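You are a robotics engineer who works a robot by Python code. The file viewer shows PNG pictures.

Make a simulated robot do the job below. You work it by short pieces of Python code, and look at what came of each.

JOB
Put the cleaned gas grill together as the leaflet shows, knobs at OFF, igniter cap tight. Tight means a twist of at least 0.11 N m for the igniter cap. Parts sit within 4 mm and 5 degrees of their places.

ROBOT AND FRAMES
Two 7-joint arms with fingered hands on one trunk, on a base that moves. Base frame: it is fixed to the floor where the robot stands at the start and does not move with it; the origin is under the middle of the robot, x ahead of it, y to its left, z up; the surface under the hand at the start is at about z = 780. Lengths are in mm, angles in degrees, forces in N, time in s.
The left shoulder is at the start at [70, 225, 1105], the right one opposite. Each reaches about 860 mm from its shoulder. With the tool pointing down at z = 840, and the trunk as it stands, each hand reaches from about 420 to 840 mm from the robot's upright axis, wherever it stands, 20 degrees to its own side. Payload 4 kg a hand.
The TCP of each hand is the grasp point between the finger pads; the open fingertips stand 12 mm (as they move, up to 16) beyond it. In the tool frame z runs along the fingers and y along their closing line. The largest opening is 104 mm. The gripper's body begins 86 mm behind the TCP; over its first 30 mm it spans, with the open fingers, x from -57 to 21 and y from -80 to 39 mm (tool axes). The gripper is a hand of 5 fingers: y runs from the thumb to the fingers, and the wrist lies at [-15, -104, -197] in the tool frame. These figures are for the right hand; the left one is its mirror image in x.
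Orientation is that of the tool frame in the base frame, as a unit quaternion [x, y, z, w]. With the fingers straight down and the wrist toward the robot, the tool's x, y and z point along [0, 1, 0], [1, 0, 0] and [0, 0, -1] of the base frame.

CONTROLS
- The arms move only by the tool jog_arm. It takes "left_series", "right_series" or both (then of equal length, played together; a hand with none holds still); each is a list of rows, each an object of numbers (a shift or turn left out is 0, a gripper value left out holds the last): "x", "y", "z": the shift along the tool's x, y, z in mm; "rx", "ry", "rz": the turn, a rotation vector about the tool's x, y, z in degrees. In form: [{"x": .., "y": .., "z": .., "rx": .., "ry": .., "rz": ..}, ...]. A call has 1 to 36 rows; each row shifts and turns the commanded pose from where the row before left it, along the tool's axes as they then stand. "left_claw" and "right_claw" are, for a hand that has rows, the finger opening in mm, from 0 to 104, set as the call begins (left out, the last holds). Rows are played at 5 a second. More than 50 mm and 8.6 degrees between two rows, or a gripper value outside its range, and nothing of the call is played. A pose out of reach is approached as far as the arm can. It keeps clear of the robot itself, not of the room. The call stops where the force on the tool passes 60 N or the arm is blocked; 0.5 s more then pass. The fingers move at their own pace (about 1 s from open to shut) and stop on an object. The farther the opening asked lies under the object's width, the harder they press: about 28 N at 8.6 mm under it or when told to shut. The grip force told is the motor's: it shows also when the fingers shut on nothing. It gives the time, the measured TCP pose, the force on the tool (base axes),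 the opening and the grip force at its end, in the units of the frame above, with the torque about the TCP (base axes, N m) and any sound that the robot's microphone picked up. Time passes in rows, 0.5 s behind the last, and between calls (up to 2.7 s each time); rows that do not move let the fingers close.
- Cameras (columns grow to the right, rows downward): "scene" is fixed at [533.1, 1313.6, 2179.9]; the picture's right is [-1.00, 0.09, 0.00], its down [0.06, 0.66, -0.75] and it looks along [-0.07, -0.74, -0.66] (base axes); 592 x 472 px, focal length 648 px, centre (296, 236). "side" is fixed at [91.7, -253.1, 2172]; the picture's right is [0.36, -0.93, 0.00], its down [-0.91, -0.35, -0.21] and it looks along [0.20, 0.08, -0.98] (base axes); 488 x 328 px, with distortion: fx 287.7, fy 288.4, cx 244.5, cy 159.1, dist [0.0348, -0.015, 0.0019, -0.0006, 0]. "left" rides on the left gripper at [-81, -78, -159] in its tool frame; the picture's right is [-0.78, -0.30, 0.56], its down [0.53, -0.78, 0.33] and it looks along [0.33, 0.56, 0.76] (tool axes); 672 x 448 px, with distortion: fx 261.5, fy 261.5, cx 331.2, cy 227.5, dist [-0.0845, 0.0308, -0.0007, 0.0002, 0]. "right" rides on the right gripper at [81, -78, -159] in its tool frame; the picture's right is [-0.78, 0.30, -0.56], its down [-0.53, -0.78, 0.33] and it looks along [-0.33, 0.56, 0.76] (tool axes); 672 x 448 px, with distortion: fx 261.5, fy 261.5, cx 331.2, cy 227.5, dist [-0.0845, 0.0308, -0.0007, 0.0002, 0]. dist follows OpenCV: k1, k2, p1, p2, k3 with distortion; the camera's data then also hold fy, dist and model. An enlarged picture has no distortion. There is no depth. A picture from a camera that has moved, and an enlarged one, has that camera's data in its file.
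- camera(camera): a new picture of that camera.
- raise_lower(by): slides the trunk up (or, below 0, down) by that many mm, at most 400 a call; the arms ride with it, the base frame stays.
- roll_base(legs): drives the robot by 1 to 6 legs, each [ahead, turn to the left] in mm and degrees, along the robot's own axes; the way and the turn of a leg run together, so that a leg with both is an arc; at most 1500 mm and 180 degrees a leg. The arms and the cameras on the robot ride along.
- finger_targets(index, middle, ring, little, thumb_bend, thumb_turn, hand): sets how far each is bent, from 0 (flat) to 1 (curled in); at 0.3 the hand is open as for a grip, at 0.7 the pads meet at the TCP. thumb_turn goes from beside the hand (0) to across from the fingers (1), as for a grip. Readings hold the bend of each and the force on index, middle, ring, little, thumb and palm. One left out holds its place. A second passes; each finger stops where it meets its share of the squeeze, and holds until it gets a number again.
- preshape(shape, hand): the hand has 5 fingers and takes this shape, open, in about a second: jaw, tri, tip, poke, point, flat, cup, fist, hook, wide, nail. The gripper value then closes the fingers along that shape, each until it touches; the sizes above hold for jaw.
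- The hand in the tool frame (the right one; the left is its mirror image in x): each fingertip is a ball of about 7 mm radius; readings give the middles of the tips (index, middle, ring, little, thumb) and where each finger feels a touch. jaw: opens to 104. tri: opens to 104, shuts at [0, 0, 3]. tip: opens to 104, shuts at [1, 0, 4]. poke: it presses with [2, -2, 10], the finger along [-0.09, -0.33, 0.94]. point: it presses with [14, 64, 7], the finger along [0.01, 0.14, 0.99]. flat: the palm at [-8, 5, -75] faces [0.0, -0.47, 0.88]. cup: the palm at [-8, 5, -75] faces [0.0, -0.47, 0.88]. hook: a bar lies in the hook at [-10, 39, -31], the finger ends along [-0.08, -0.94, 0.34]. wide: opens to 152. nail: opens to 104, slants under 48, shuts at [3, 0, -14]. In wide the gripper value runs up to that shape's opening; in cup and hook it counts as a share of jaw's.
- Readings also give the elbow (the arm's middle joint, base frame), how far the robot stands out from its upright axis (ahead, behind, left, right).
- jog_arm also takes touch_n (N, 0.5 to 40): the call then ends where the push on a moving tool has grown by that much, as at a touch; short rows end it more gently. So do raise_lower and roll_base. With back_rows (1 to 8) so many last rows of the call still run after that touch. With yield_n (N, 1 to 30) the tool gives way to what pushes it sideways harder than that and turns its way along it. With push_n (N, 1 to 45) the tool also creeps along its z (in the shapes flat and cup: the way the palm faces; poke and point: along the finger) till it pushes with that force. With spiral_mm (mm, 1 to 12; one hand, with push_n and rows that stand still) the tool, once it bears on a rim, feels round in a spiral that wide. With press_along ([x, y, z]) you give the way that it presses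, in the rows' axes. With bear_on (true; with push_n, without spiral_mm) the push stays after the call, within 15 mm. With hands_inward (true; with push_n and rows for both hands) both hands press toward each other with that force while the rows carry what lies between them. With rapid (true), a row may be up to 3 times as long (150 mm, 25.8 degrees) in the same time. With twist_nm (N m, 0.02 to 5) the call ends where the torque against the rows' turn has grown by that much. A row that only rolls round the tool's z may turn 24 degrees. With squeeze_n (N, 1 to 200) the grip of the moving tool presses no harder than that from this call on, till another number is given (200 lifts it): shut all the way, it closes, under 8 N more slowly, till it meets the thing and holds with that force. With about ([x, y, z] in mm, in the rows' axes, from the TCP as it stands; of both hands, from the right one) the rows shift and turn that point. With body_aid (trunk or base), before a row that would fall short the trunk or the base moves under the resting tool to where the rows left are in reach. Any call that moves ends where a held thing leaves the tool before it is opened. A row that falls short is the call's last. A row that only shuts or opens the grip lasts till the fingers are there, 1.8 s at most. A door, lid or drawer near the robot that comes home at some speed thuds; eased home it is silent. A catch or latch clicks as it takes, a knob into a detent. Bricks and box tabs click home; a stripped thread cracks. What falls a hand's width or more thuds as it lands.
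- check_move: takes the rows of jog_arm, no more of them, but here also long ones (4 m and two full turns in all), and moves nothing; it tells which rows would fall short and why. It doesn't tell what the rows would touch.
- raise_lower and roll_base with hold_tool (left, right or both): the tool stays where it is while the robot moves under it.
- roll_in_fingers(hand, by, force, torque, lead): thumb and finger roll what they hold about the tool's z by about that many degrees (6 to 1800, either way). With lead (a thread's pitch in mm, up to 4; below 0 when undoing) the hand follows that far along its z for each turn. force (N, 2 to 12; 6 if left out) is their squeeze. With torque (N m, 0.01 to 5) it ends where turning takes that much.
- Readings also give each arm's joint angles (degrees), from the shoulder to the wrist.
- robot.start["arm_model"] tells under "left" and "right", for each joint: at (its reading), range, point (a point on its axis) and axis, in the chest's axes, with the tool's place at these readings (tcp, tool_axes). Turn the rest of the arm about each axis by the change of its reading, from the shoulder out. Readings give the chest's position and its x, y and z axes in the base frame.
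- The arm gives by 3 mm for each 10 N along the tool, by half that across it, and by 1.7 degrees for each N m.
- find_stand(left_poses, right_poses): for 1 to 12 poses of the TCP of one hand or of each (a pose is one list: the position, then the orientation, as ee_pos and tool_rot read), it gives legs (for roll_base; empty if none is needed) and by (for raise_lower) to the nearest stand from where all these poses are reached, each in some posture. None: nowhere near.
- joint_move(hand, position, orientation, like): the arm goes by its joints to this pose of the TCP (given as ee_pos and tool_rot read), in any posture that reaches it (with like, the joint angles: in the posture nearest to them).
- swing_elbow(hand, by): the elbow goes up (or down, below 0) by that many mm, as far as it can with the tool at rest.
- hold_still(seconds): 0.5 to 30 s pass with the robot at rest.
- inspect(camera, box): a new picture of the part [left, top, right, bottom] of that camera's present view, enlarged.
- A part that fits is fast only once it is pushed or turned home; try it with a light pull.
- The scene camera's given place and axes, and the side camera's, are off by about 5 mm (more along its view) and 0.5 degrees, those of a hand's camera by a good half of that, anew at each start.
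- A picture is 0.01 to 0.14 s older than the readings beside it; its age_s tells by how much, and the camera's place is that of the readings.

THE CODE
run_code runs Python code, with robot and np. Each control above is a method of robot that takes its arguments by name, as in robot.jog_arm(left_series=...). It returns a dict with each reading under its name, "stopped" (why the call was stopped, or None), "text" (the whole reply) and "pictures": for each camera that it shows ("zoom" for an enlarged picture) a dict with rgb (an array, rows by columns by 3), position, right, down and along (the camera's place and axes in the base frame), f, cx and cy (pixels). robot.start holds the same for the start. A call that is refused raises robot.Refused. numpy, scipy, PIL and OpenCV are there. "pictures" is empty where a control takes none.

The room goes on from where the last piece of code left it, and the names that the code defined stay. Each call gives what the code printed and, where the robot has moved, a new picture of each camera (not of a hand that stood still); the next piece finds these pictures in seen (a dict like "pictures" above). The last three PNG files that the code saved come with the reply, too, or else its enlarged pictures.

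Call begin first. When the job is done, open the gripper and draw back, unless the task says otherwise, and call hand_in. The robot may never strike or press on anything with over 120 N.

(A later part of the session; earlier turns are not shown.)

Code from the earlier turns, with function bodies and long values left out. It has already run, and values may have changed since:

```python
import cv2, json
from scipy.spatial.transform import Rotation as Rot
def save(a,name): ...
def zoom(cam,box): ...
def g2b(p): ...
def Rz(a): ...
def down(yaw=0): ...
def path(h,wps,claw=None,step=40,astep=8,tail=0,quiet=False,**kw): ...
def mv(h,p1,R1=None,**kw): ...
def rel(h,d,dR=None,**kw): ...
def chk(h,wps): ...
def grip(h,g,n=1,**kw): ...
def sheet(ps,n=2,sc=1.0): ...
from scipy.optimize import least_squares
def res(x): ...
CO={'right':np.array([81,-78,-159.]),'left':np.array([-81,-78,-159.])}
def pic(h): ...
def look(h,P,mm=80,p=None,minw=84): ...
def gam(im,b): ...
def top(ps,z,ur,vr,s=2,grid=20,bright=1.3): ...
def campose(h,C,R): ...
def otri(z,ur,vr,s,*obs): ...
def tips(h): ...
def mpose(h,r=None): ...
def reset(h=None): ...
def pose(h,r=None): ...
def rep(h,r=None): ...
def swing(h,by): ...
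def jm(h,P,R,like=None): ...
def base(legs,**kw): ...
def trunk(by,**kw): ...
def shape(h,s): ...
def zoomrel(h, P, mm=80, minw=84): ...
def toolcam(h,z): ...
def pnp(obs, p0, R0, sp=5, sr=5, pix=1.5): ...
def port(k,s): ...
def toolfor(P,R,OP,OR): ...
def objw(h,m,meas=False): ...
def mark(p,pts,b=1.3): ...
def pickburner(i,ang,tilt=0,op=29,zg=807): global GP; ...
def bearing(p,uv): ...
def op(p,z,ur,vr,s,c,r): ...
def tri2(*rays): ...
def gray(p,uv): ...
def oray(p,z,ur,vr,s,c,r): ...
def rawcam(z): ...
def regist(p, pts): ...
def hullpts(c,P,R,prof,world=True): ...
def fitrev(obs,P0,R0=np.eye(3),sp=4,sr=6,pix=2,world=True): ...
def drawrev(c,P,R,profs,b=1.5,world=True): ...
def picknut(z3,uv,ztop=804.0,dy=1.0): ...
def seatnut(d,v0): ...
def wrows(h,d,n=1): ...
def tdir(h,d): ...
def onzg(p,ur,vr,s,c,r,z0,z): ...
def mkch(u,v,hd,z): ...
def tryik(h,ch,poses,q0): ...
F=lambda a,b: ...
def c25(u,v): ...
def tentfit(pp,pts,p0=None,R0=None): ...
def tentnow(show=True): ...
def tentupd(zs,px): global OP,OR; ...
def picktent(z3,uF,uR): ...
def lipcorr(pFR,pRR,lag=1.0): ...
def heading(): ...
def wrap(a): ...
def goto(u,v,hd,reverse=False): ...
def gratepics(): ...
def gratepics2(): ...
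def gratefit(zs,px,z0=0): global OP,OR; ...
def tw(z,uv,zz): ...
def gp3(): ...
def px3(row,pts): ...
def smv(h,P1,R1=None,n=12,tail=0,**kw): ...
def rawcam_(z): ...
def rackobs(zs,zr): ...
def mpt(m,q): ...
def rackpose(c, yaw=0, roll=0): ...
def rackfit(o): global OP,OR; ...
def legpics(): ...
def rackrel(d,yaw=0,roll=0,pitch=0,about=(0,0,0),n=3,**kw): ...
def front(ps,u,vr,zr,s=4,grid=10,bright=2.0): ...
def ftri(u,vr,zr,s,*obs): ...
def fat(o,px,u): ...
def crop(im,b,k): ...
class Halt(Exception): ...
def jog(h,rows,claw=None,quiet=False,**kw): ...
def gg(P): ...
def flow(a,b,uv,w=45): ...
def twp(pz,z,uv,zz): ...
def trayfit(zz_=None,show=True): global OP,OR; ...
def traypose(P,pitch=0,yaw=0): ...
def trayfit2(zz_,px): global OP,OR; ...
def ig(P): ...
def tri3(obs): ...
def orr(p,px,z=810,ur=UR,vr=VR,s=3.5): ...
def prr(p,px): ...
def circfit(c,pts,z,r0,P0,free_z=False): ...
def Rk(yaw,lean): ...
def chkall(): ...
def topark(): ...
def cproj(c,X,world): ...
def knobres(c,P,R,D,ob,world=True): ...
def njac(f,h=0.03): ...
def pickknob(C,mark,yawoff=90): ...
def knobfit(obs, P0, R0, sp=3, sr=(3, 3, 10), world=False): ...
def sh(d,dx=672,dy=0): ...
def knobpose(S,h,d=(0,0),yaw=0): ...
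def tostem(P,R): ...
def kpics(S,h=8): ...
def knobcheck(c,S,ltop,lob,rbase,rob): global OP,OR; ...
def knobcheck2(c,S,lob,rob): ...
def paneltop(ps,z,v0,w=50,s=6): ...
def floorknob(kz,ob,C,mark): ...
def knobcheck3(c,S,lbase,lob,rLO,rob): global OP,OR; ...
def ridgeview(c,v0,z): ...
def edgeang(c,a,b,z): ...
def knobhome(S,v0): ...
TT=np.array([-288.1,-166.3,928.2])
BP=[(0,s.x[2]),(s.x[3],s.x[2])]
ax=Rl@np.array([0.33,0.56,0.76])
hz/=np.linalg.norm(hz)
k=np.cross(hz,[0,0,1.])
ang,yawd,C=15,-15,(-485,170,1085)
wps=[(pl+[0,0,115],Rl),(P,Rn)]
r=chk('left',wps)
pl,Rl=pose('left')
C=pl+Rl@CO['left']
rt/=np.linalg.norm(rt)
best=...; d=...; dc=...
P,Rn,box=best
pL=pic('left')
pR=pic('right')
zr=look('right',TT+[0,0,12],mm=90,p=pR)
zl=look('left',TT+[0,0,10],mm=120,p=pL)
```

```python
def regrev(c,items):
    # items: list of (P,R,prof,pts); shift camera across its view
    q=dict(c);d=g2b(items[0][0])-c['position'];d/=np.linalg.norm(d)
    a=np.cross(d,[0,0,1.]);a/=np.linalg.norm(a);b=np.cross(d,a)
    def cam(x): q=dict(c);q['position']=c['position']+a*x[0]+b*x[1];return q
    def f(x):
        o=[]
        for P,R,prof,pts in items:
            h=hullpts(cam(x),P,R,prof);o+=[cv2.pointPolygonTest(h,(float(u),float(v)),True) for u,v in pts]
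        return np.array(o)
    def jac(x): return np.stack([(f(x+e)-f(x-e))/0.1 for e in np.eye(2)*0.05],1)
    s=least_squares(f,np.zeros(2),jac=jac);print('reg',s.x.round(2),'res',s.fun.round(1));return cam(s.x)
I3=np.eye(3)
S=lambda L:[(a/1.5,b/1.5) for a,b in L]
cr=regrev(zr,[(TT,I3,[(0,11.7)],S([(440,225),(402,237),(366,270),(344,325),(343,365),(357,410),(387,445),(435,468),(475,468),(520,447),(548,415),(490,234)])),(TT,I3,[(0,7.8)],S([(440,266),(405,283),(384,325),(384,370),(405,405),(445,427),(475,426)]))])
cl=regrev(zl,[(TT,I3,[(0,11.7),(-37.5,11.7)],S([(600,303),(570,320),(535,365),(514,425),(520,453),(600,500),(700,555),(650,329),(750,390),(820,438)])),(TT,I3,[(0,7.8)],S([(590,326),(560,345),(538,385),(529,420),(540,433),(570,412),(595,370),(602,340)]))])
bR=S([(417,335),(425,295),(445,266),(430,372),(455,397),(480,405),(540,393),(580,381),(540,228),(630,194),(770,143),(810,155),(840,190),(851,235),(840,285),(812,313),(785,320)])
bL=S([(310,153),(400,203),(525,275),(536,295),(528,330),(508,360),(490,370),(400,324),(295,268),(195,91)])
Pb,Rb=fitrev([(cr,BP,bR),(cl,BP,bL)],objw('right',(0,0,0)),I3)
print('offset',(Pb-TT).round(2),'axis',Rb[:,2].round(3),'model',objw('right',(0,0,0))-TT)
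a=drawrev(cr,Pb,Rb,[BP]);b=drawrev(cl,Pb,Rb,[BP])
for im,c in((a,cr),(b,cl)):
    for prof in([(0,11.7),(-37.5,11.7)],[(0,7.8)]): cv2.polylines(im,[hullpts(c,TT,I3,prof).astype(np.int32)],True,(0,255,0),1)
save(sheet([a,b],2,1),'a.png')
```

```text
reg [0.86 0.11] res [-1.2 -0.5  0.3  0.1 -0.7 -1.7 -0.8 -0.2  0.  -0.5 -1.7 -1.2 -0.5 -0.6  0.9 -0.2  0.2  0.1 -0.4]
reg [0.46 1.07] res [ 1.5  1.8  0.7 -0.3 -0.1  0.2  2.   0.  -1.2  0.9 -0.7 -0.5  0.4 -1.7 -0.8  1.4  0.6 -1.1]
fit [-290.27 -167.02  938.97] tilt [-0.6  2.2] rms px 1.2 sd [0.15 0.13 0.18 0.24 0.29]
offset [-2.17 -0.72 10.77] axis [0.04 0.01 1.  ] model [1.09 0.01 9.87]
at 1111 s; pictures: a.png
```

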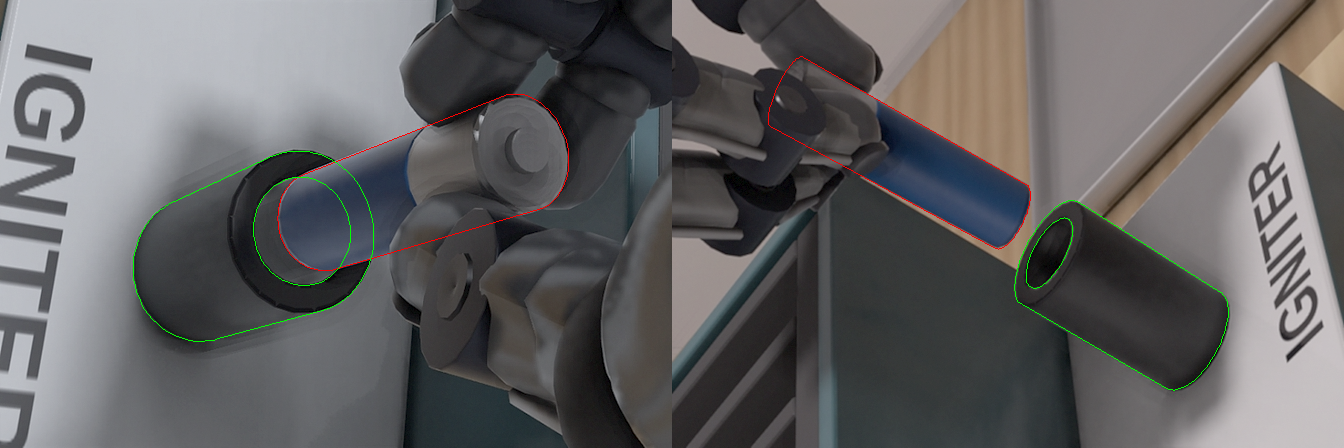

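```python
p,R=pose('right');OP=R.T@(Pb-p);OR=R.T@Rb
Pt,Rt=toolfor(TT+[0,0,3.5],I3,OP,OR)
smv('right',Pt,Rt,n=4,tail=2)
zl2=look('left',TT+[0,0,10],mm=120,p=pL);zr2=look('right',TT+[0,0,12],mm=90)
def ov(c,Pb,Rb):
    im=drawrev(c,Pb,Rb,[BP],1.6)
    for prof in([(0,11.7),(-37.5,11.7)],[(0,7.8)]): cv2.polylines(im,[hullpts(c,TT,I3,prof).astype(np.int32)],True,(0,255,0),1)
    return im
save(cv2.resize(gam(zr2['rgb'],1.6),None,fx=1.5,fy=1.5),'a.png');save(cv2.resize(gam(zl2['rgb'],1.6),None,fx=1.5,fy=1.5),'b.png')
```

```text
right: p[-287.4 -168.4  975.5] (d[ 0.8 -0.6 -0.9]) yaw 75.0 z[ 0.04  0.01 -1.  ] F[-0.3 -0.4 -0.5] T[ 0.   -0.02  0.04] gap 6.4 grip 10.3 ff[6.0, 7.9, 0.0, 0.0, 9.1, 0.0] elb[-544. -475. 1218.] j[ 44  74 -60 119  95 -50 -42]  | stops so far: 1
at 1113 s; pictures: scene, right, side, a.png, b.png
```

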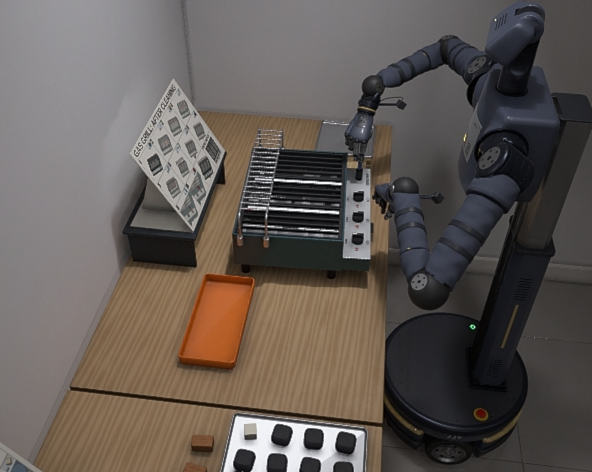

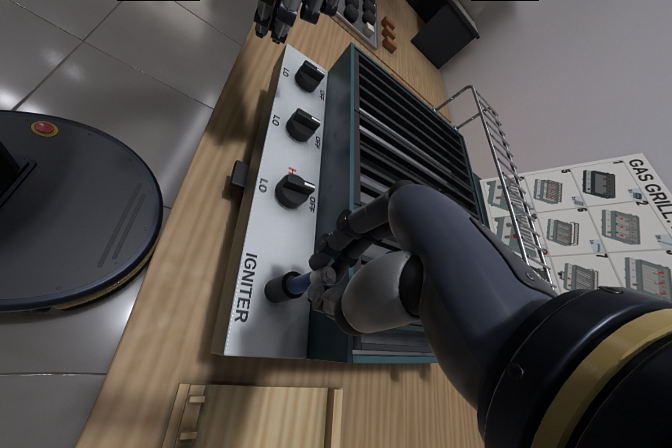

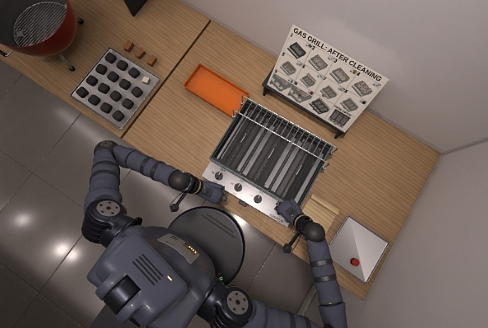

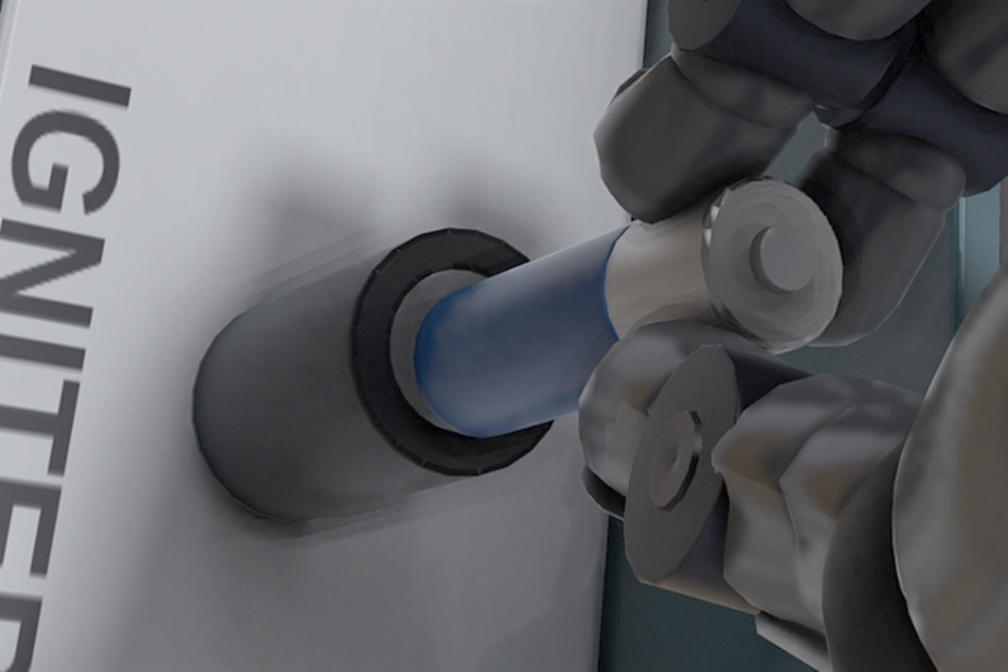

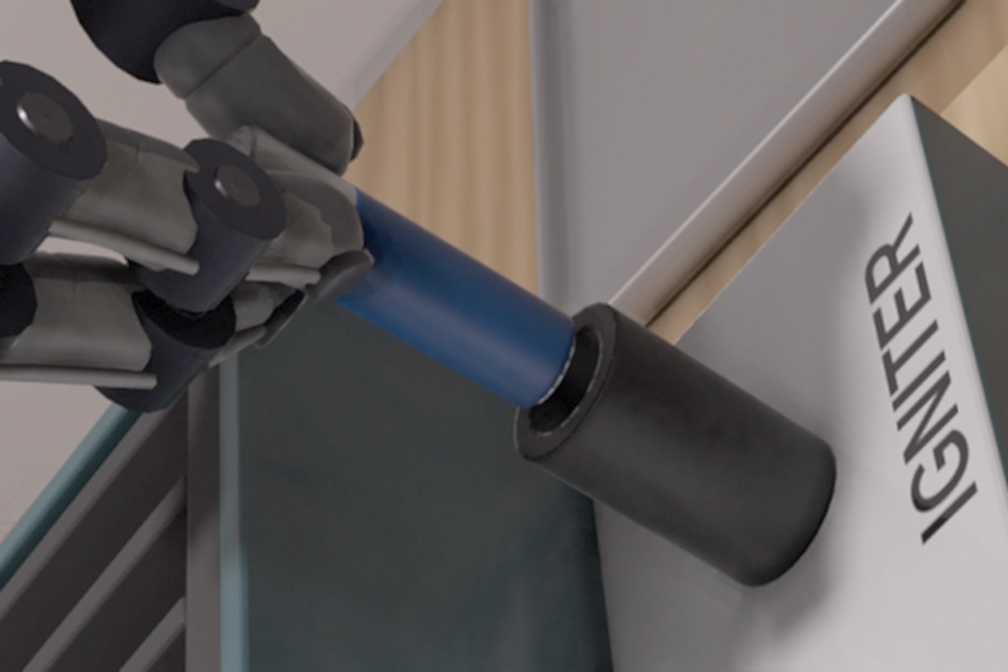

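```python
cr=regrev(zr2,[(TT,I3,[(0,11.7)],S([(450,228),(408,240),(374,271),(353,320),(352,368),(363,415),(390,450),(430,472),(475,474),(520,457),(548,428),(490,234),(525,257)])),(TT,I3,[(0,7.8)],S([(455,269),(420,281),(396,315),(391,360),(403,397),(425,420)]))])
cl2=dict(zl2);cl2['position']=cl['position']
bR=S([(414,368),(422,325),(445,295),(425,402),(450,428),(476,437),(530,426),(575,413),(540,259),(625,226),(765,179),(803,193),(832,225),(843,265),(835,313),(808,342),(778,353)])
bL=S([(357,189),(450,245),(565,316),(575,335),(567,367),(548,396),(528,408),(440,359),(340,304),(246,126)])
Pb,Rb=fitrev([(cr,BP,bR),(cl2,BP,bL)],objw('right',(0,0,0)),I3)
print('offset',(Pb-TT).round(2),'axis',Rb[:,2].round(3))
save(sheet([ov(cr,Pb,Rb),ov(cl2,Pb,Rb)],2,1),'a.png')
```

```text
reg [-0.05  1.28] res [-0.8 -0.3  0.3  0.4  0.3 -2.8 -2.8 -1.3  1.   0.6  0.1 -1.5 -0.9 -0.1  0.1  1.3  1.5  0.4  0.6]
fit [-287.58 -167.82  931.07] tilt [-0.2  0.2] rms px 1.0 sd [0.16 0.13 0.16 0.25 0.31]
offset [ 0.52 -1.52  2.87] axis [0. 0. 1.]
at 1113 s; pictures: a.png
```

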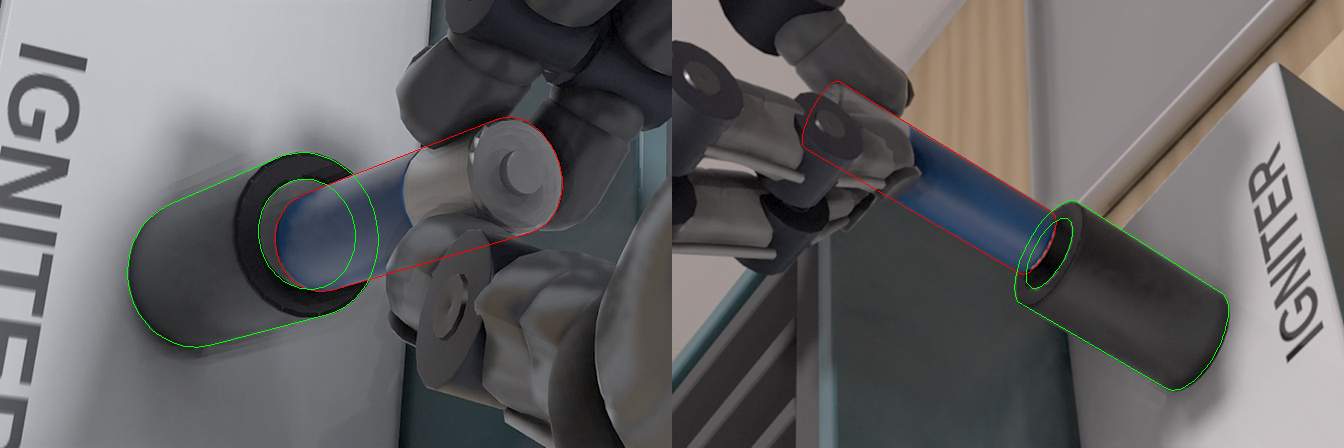

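```python
rel('right',[-0.5,1.5,-0.8],tail=2)
zl2=look('left',TT+[0,0,10],mm=120,p=pL);zr2=look('right',TT+[0,0,12],mm=90)
A=[gam(zr2['rgb'],1.6),gam(zl2['rgb'],1.6)]
r=rel('right',[0,0,-8],step=1,tail=1,touch_n=2.0);print(r['stopped'])
zl3=look('left',TT+[0,0,10],mm=120,p=pL);zr3=look('right',TT+[0,0,12],mm=90)
save(sheet(A+[gam(zr3['rgb'],1.6),gam(zl3['rgb'],1.6)],2,1),'a.png')
```

```text
right: p[-287.6 -166.9  974.8] (d[0.9 0.  0.4]) yaw 75.0 z[ 0.04  0.01 -1.  ] F[ 0.3  0.4 -0.7] T[0.02 0.02 0.01] gap 6.4 grip 9.8 ff[6.0, 7.9, 0.1, 0.0, 9.0, 0.0] elb[-543. -472. 1220.] j[ 44  74 -60 119  94 -50 -42]  | stops so far: 1
right: p[-287.5 -167.1  966.5] (d[ 0.5 -0.8 -1.1]) yaw 75.0 z[ 0.04  0.01 -1.  ] F[ 0.1 -0.2 -0.7] T[ 0.    0.   -0.01] gap 6.4 grip 9.6 ff[5.9, 7.9, 0.0, 0.0, 9.0, 0.0] elb[-542. -471. 1212.] j[ 43  73 -61 119  94 -50 -42]  | stops so far: 1
None
at 1115 s; pictures: scene, right, side, a.png
```

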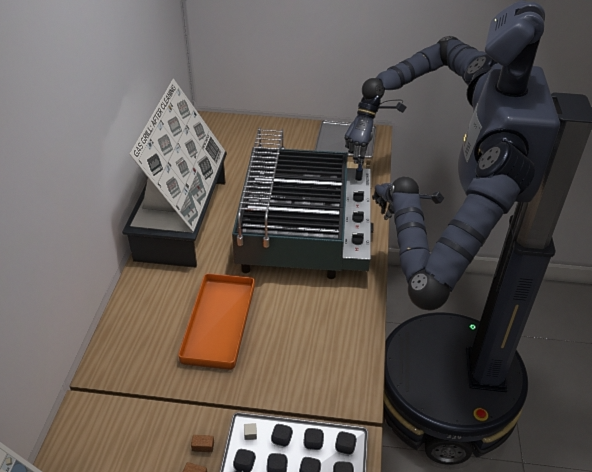

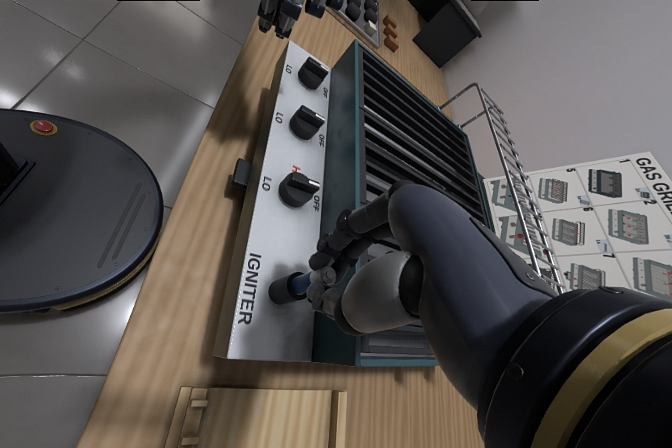

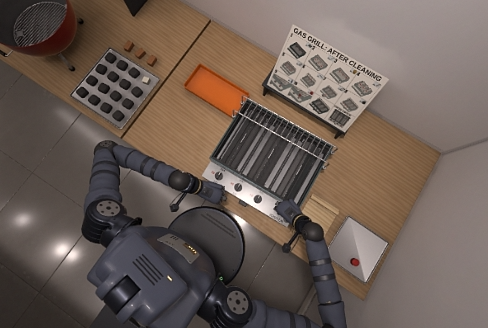

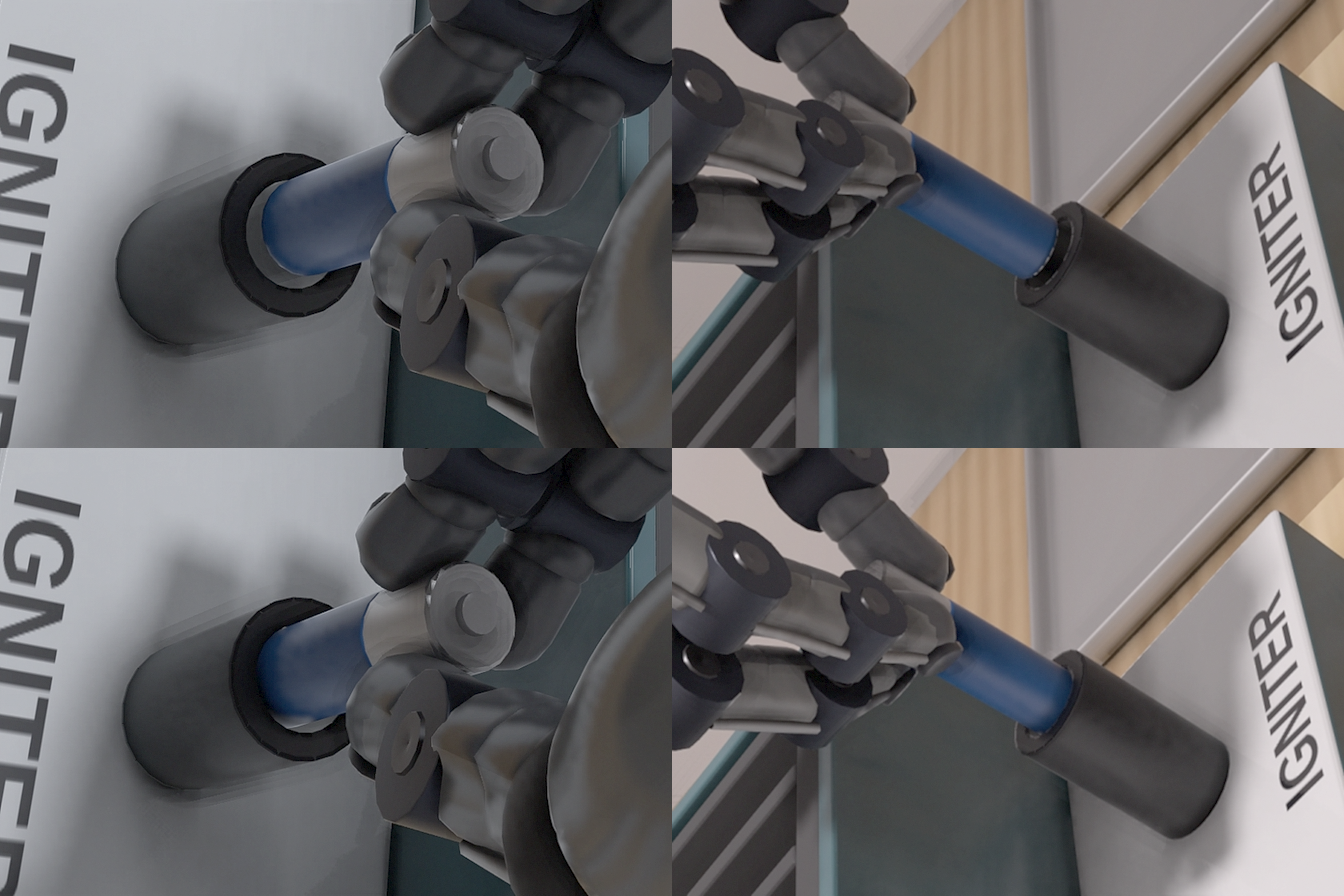

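```python
r=rel('right',[0,-0.3,-18],step=2,tail=1,touch_n=3.0);print(r['stopped'])
if not r['stopped']:
    r=rel('right',[0,0,-14],step=1,tail=1,touch_n=2.5);print(r['stopped'])
zl3=look('left',TT+[0,0,10],mm=120,p=pL);zr3=look('right',TT+[0,0,12],mm=90)
save(sheet([gam(zr3['rgb'],1.6),gam(zl3['rgb'],1.6)],2,1),'a.png');print(r['text'][-400:])
```

```text
right: p[-287.3 -167.4  948.6] (d[ 0.7 -0.1  0.2]) yaw 75.0 z[ 0.04  0.01 -1.  ] F[ 0.2 -0.9 -1.4] T[0.   0.   0.02] gap 6.5 grip 9.8 ff[5.9, 8.0, 0.1, 0.1, 9.0, 0.0] elb[-539. -464. 1208.] j[ 41  72 -62 117  93 -48 -43]  | stops so far: 1
None
right: p[-287.  -166.9  940.3] (d[0. 0. 0.]) yaw 75.0 z[ 0.03  0.01 -1.  ] F[0.4 0.5 1.1] T[ 0.01 -0.01  0.02] gap 6.4 grip 9.9 ff[6.9, 7.8, 0.0, 0.1, 9.1, 0.1] elb[-540. -468. 1200.] j[ 40  72 -62 116  92 -47 -44] | STOP: stopped in row 11 (right hand): the force on the tool changed by as much as was asked; the commanded pose now lies on the row's line, as far along as the tool got | stops so far: 1 ; stopped in row 11 (right hand): the force on the tool changed by as much as was asked; the commanded pose now lies on the row's line, as far along as the tool got
stopped in row 11 (right hand): the force on the tool changed by as much as was asked; the commanded pose now lies on the row's line, as far along as the tool got
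, 155.0]
robot x, y, heading: [-174.8, -68.7, -12.0]
stands out: [472.0, 270.0, 520.0, 606.0]
chest position: [-177.1, -70.7, 1290.1]
chest axes: [[0.9773, -0.2118, -0.0001], [0.2118, 0.9773, 0.0001], [0.0, -0.0001, 1.0]]
stops so far: 1
stopped in row 11 (right hand): the force on the tool changed by as much as was asked; the commanded pose now lies on the row's line, as far along as the tool got
at 1121 s; pictures: scene, right, side, a.png
```

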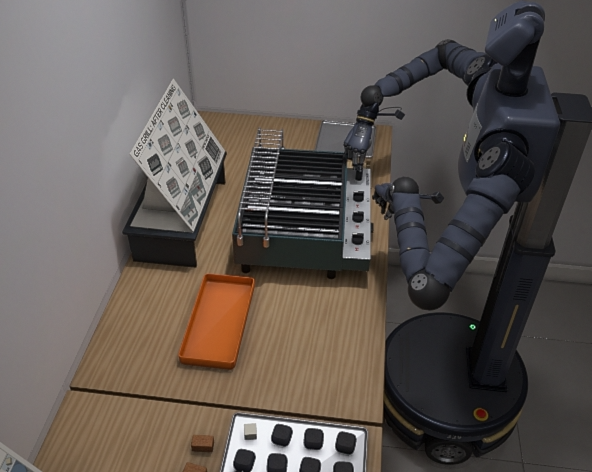

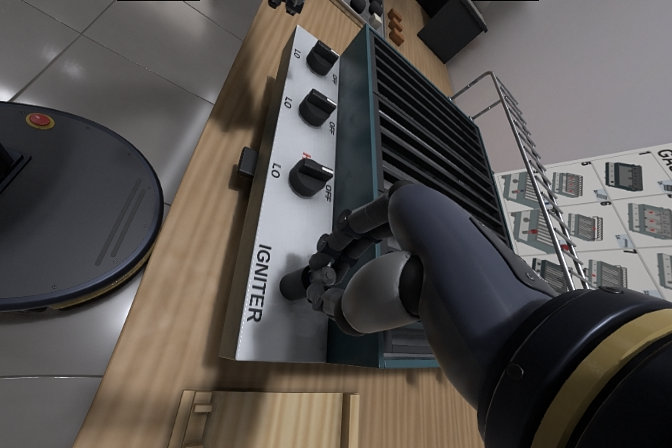

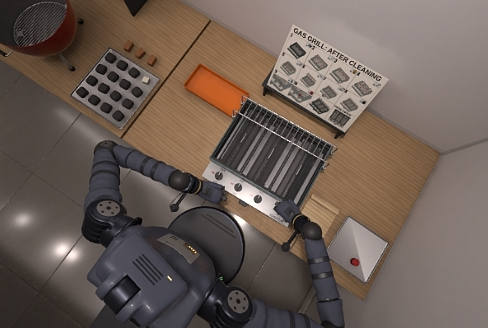

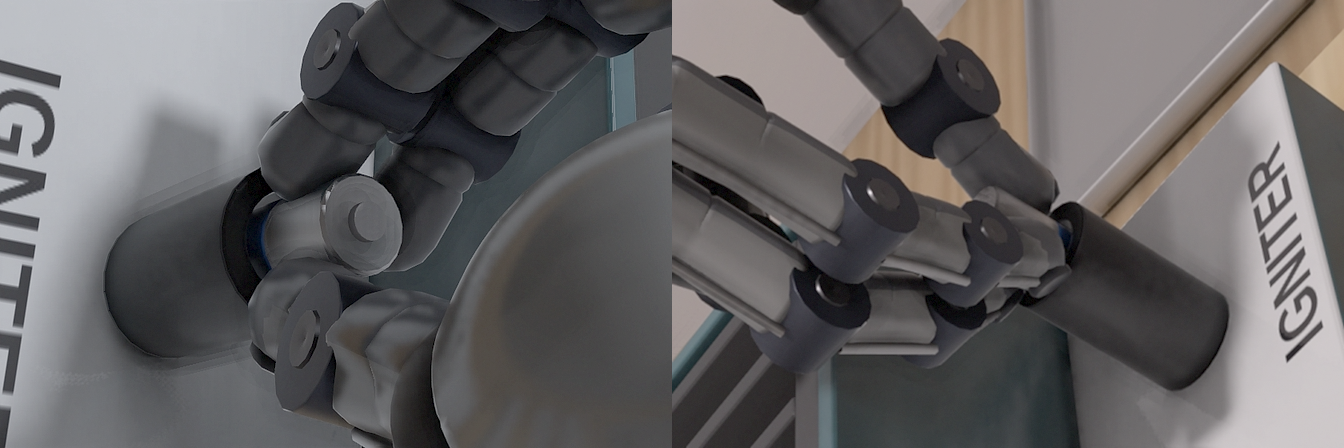

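```python
r=grip('right',26,n=5);print([l for l in r['text'].split('\n') if 'sound' in l.lower() or 'hear' in l.lower() or 'micro' in l.lower()])
r=rel('right',[0,0,45],step=12,tail=2)
zl3=look('left',TT+[0,0,10],mm=120,p=pL);zr3=look('right',TT+[0,0,5],mm=90)
save(cv2.resize(gam(zr3['rgb'],1.6),None,fx=1.5,fy=1.5),'a.png');save(cv2.resize(gam(zl3['rgb'],1.6),None,fx=1.5,fy=1.5),'b.png')
```

```text
right: p[-287.  -166.9  940.2] (d[ 0.   0.  -0.1]) yaw 75.0 z[ 0.03  0.01 -1.  ] F[ 0.9 -0.1  0.1] T[ 0.02  0.02 -0.01] gap 26.4 grip 0.0 ff[0.0, 0.0, 0.0, 0.1, 0.0, 0.1] elb[-539. -466. 1203.] j[ 40  72 -62 116  92 -47 -44]  | stops so far: 1
[]
right: p[-286.5 -166.5  984.9] (d[ 0.9  0.8 -0.4]) yaw 74.9 z[ 0.03  0.01 -1.  ] F[-0.7 -0.5  0.3] T[0.01 0.01 0.04] gap 26.4 grip 0.1 ff[0.0, 0.0, 0.1, 0.0, 0.0, 0.0] elb[-543. -470. 1221.] j[ 44  74 -59 120  95 -52 -41]  | stops so far: 1
at 1124 s; pictures: scene, right, side, a.png, b.png
```

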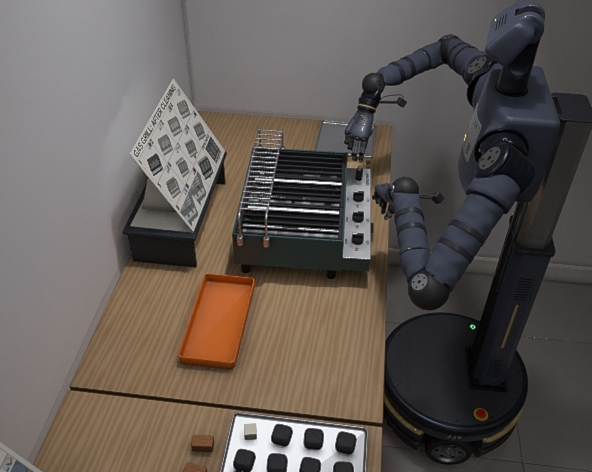

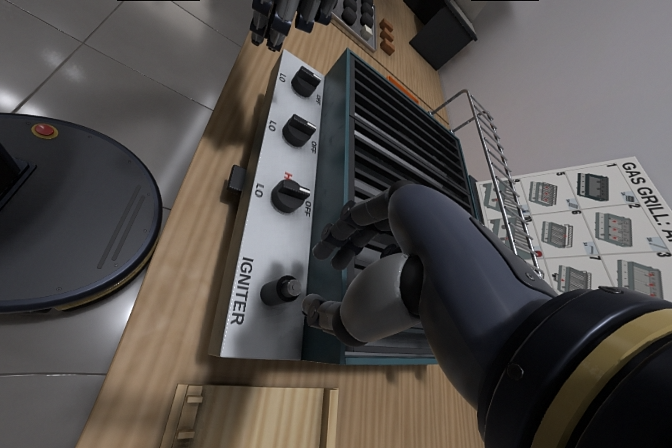

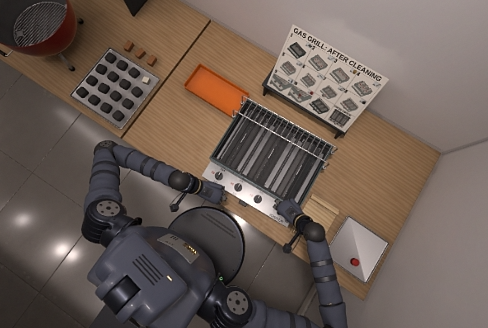

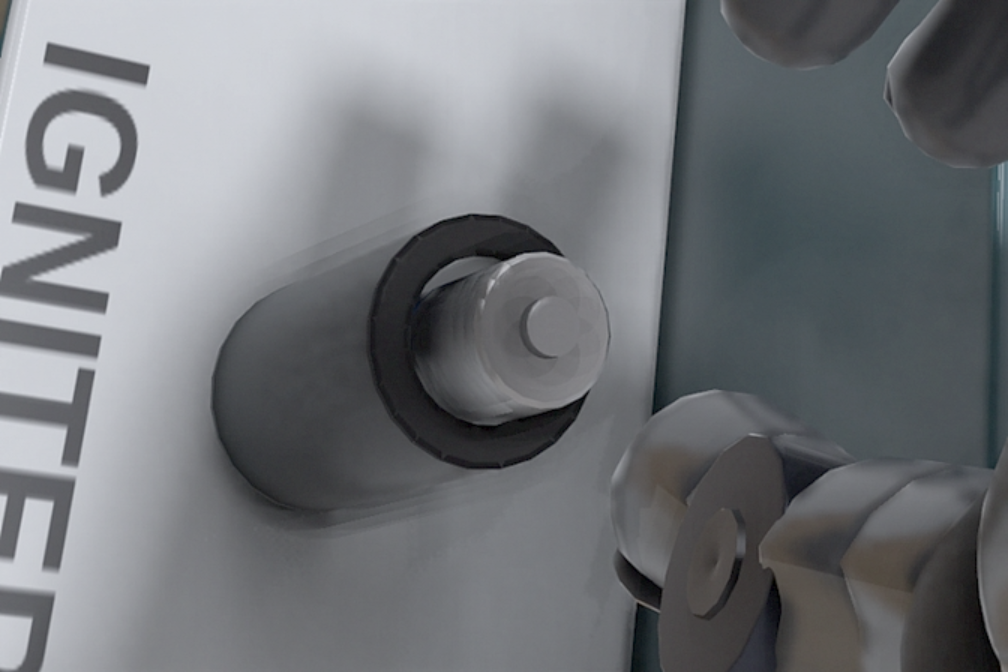

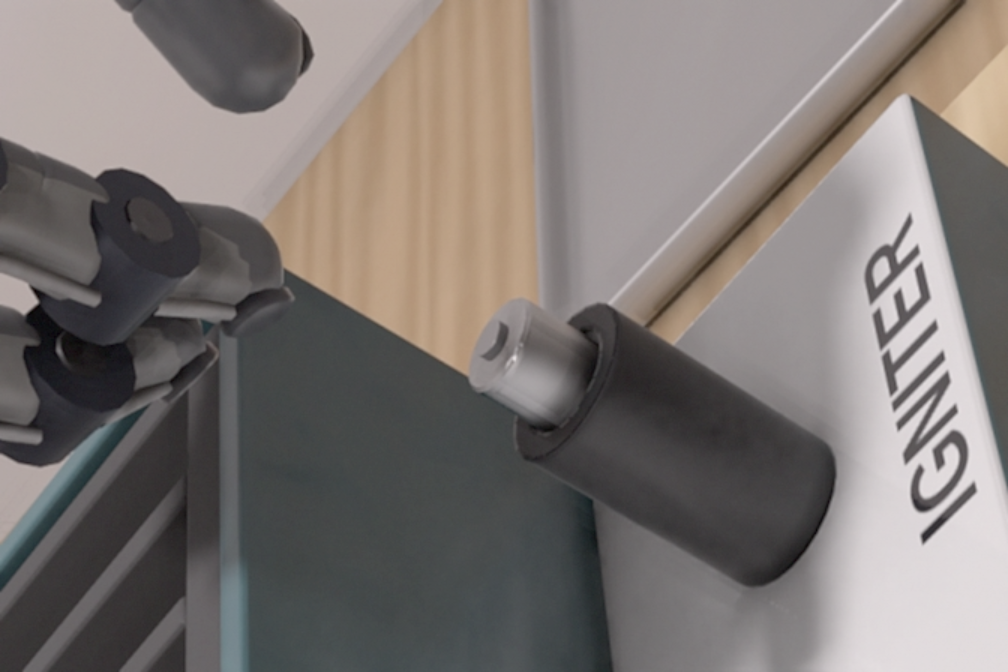

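```python
cr=regrev(zr3,[(TT,I3,[(0,11.7)],S([(475,214),(430,226),(394,262),(371,315),(370,362),(383,408),(413,445),(455,466),(497,468),(540,455),(573,422),(515,220),(550,243)]))])
cl2=dict(zl3);cl2['position']=cl['position']
bR=S([(530,252),(560,256),(590,278),(607,312),(610,345),(600,378),(580,398),(520,418),(470,274)])
bL=S([(520,298),(495,315),(476,348),(469,378),(478,392),(530,422),(570,325)])
Pb,Rb=fitrev([(cr,BP,bR),(cl2,BP,bL)],TT+[0,0,-36],I3,sp=3,sr=1)
print('bottom',(Pb-TT).round(2),'top',(Pb+Rb[:,2]*48.28-TT).round(2))
BT=Pb+Rb[:,2]*48.28
save(sheet([ov(cr,Pb,Rb),ov(cl2,Pb,Rb)],2,1),'a.png')
```

```text
reg [ 0.34 -0.29] res [-0.9 -0.8  1.4  0.7 -0.  -1.9 -1.8 -0.3  0.9 -0.7 -0.4 -1.6 -0.6]
fit [-287.36 -166.68  890.02] tilt [0.  0.1] rms px 0.5 sd [0.71 0.67 0.21 0.87 0.9 ]
bottom [  0.74  -0.38 -38.18] top [ 0.86 -0.39 10.1 ]
at 1124 s; pictures: a.png
```

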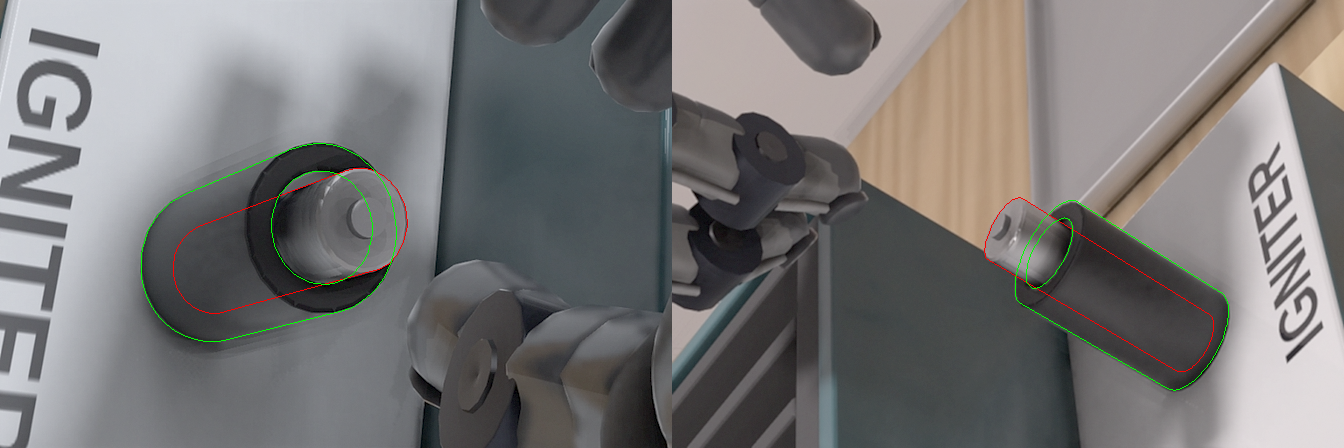

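```python
path('right',[(pose('right')[0]+[0,0,40],down(75)),((-290,-300,1025),down(60)),((-275,-480,980),down(30)),((-275,-555,900),down(20))],claw=60,tail=2)
zs=zoom('side',[255,20,400,140])
save(cv2.resize(gam(zs['rgb'],1.1),None,fx=2.5,fy=2.5,interpolation=cv2.INTER_CUBIC),'b.png')
pR=pic('right')
c1=look('right',(-280,-567,800),mm=90,p=pR)
save(cv2.resize(gam(c1['rgb'],1.4),None,fx=1.5,fy=1.5),'a.png')
```

```text
right: p[-274.2 -556.3  899.4] (d[ 0.3 -0.5 -0.2]) yaw 19.8 z[ 0.  0. -1.] F[ 0.2  0.  -0.6] T[ 0.01 -0.02  0.03] gap 59.1 grip 0.0 ff[0.0, 0.0, 0.1, 0.1, 0.1, 0.0] elb[-601. -487. 1263.] j[ 34  87 -69  68 147 -36 -75]  | stops so far: 1
at 1127 s; pictures: scene, right, side, b.png, a.png
```

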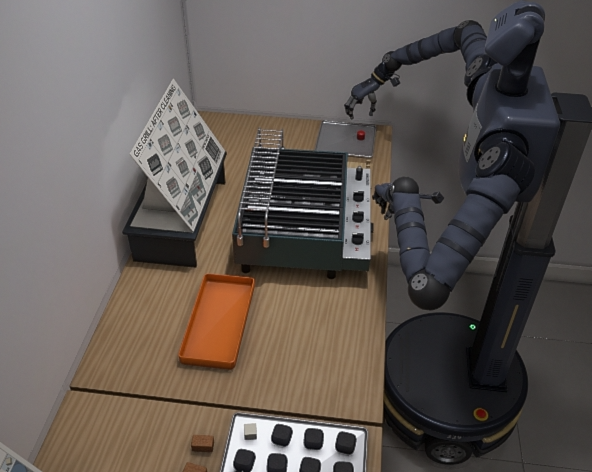

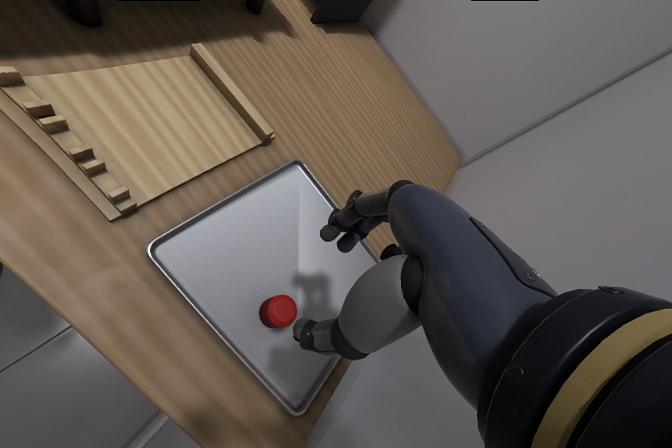

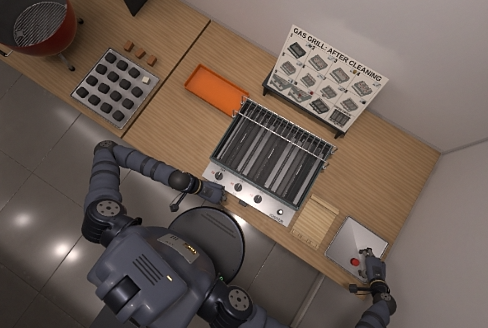

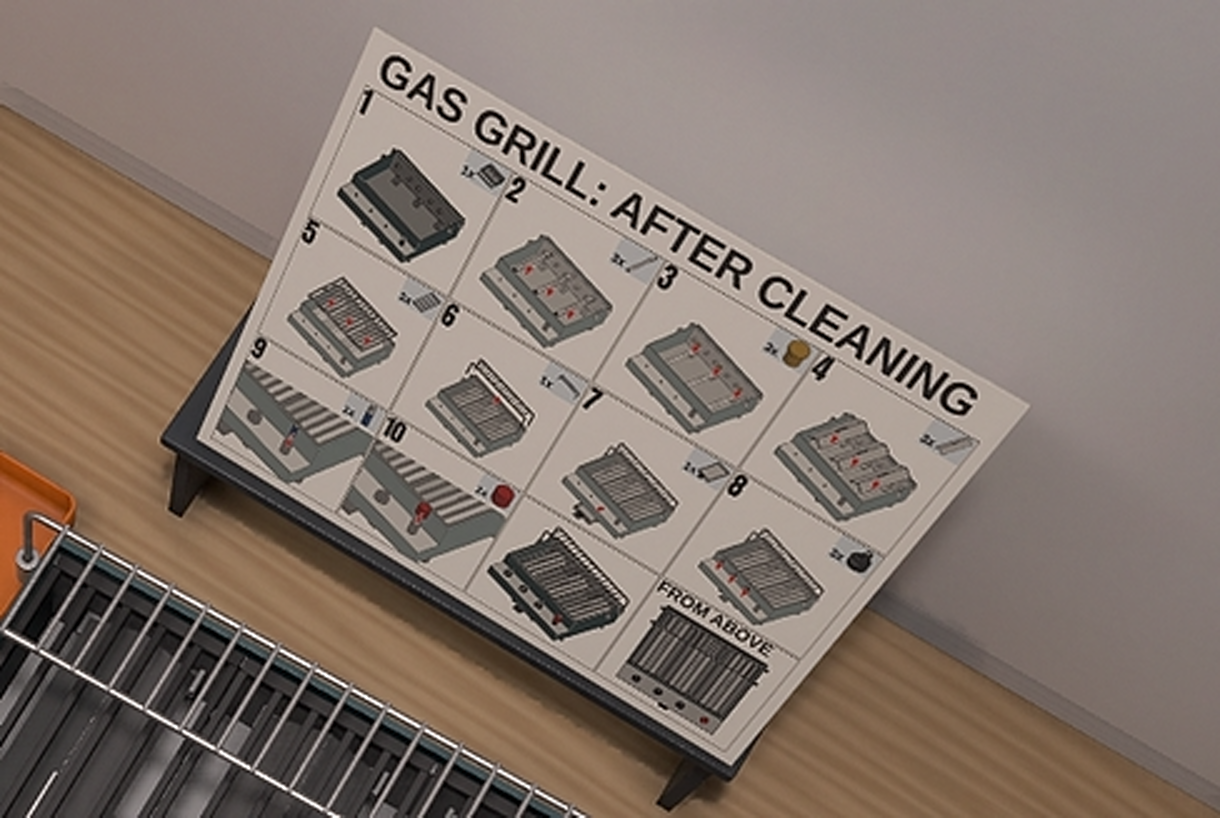

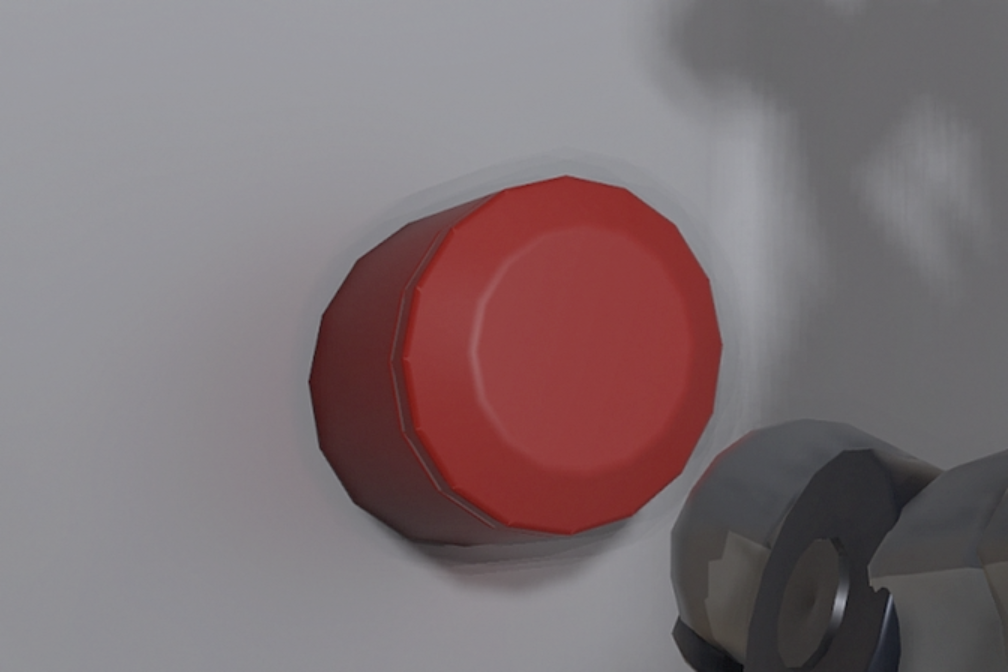

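```python
bot=S([(357,259),(322,314),(309,381),(320,447),(354,502),(407,538),(410,223)])
sh=S([(504,188),(566,176),(625,188),(677,227),(709,279),(722,346),(713,414),(682,474),(632,516),(570,534),(510,527),(455,487),(419,430),(407,358),(419,289),(454,228)])
tp=S([(580,225),(540,235),(500,270),(473,340),(485,410),(530,458),(580,472),(640,450),(680,400),(691,345),(680,290),(640,242)])
def capfit(c,bot,sh,tp):
    def f(x):
        P=np.array([x[0],x[1],784.]);o=[]
        for prof,pts in(([(0,x[2])],bot),([(x[3],x[2])],sh),([(x[4],x[5])],tp)):
            h=hullpts(c,P,I3,prof);o+=[cv2.pointPolygonTest(h,(float(u),float(v)),True) for u,v in pts]
        return np.array(o)
    def jac(x): return np.stack([(f(x+e)-f(x-e))/0.1 for e in np.eye(6)*0.05],1)
    s=least_squares(f,np.array([-280,-567,16,22,28,10.]),jac=jac);print(s.x.round(2),np.sqrt(np.mean(s.fun**2)).round(2));return s.x
cx=capfit(c1,bot,sh,tp)
CP=[(0,cx[2]),(cx[3],cx[2]),(cx[4],cx[5])];Cc=np.array([cx[0],cx[1],784.])
cl_=look('left',Cc+[0,0,12],mm=100,p=pL)
save(sheet([drawrev(c1,Cc,I3,[CP]),drawrev(cl_,Cc,I3,[CP])],2,1),'a.png')
```

```text
[-280.81 -569.75   15.91   25.56   28.91   10.87] 0.68
at 1127 s; pictures: a.png
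```

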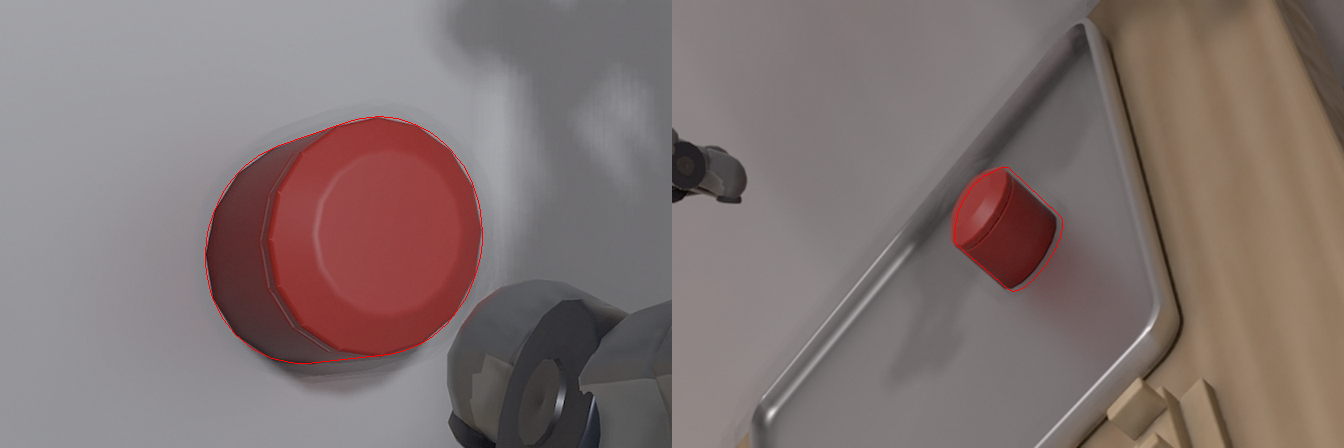

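```python
print('battery OP',OP.round(1),(OP+OR[:,2]*42).round(1))
smv('right',(Cc[0],Cc[1],850),down(20),n=5,tail=1)
grip('right',28,n=4);tips('right');pc=pic('right')
grip('right',52,n=3);tips('right')
pR=pic('right')
c2=look('right',Cc+[0,0,16],mm=110,p=pR)
save(cv2.resize(drawrev(c2,Cc,I3,[CP,[CP[1]],[CP[2]]]),None,fx=1.5,fy=1.5),'a.png')
```

```text
battery OP [ 2.5  0.8 44.1] [1.  1.7 2.2]
right: p[-280.8 -569.1  849.3] (d[ 0.1  0.8 -0.8]) yaw 20.1 z[ 0.  0. -1.] F[-0.6  1.   0.5] T[-0.01 -0.    0.01] gap 59.1 grip 0.0 ff[0.0, 0.1, 0.1, 0.1, 0.0, 0.0] elb[-581. -478. 1230.] j[ 29  80 -69  58 154 -37 -86]  | stops so far: 1
right: p[-280.7 -568.9  849.1] (d[ 0.1  0.5 -0.5]) yaw 20.1 z[ 0.  0. -1.] F[-0.1 -0.  -0.2] T[0.01 0.   0.03] gap 26.8 grip 0.1 ff[0.0, 0.1, 0.0, 0.1, 0.0, 0.1] elb[-581. -478. 1230.] j[ 29  80 -69  58 154 -37 -86]  | stops so far: 1
tips tool [[8.3, 21.3, 3.8], [-8.4, 20.9, 3.6], [-25.4, -7.3, -54.8], [-36.6, -7.6, -61.2], [-0.1, -21.7, 2.5]]
tips world [[-263.6, -553.8, 845.3], [-258.2, -569.6, 845.5], [-278.9, -595.3, 903.9], [-275.4, -605.9, 910.3], [-301.0, -576.4, 846.6]]
right: p[-280.7 -568.7  849. ] (d[ 0.1  0.4 -0.4]) yaw 20.1 z[ 0.  0. -1.] F[-0.2  0.3 -0.4] T[ 0.    0.   -0.03] gap 50.5 grip 0.0 ff[0.0, 0.1, 0.1, 0.1, 0.1, 0.0] elb[-581. -478. 1230.] j[ 29  80 -69  58 154 -37 -86]  | stops so far: 1
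tips tool [[9.2, 33.4, 4.4], [-9.2, 33.4, 3.6], [-25.4, -7.3, -54.8], [-36.6, -7.6, -61.2], [0.1, -34.0, 3.3]]
tips world [[-252.5, -548.6, 844.6], [-246.1, -565.9, 845.4], [-278.9, -595.1, 903.8], [-275.3, -605.8, 910.2], [-312.6, -580.3, 845.6]]
at 1132 s; pictures: scene, right, side, a.png
```

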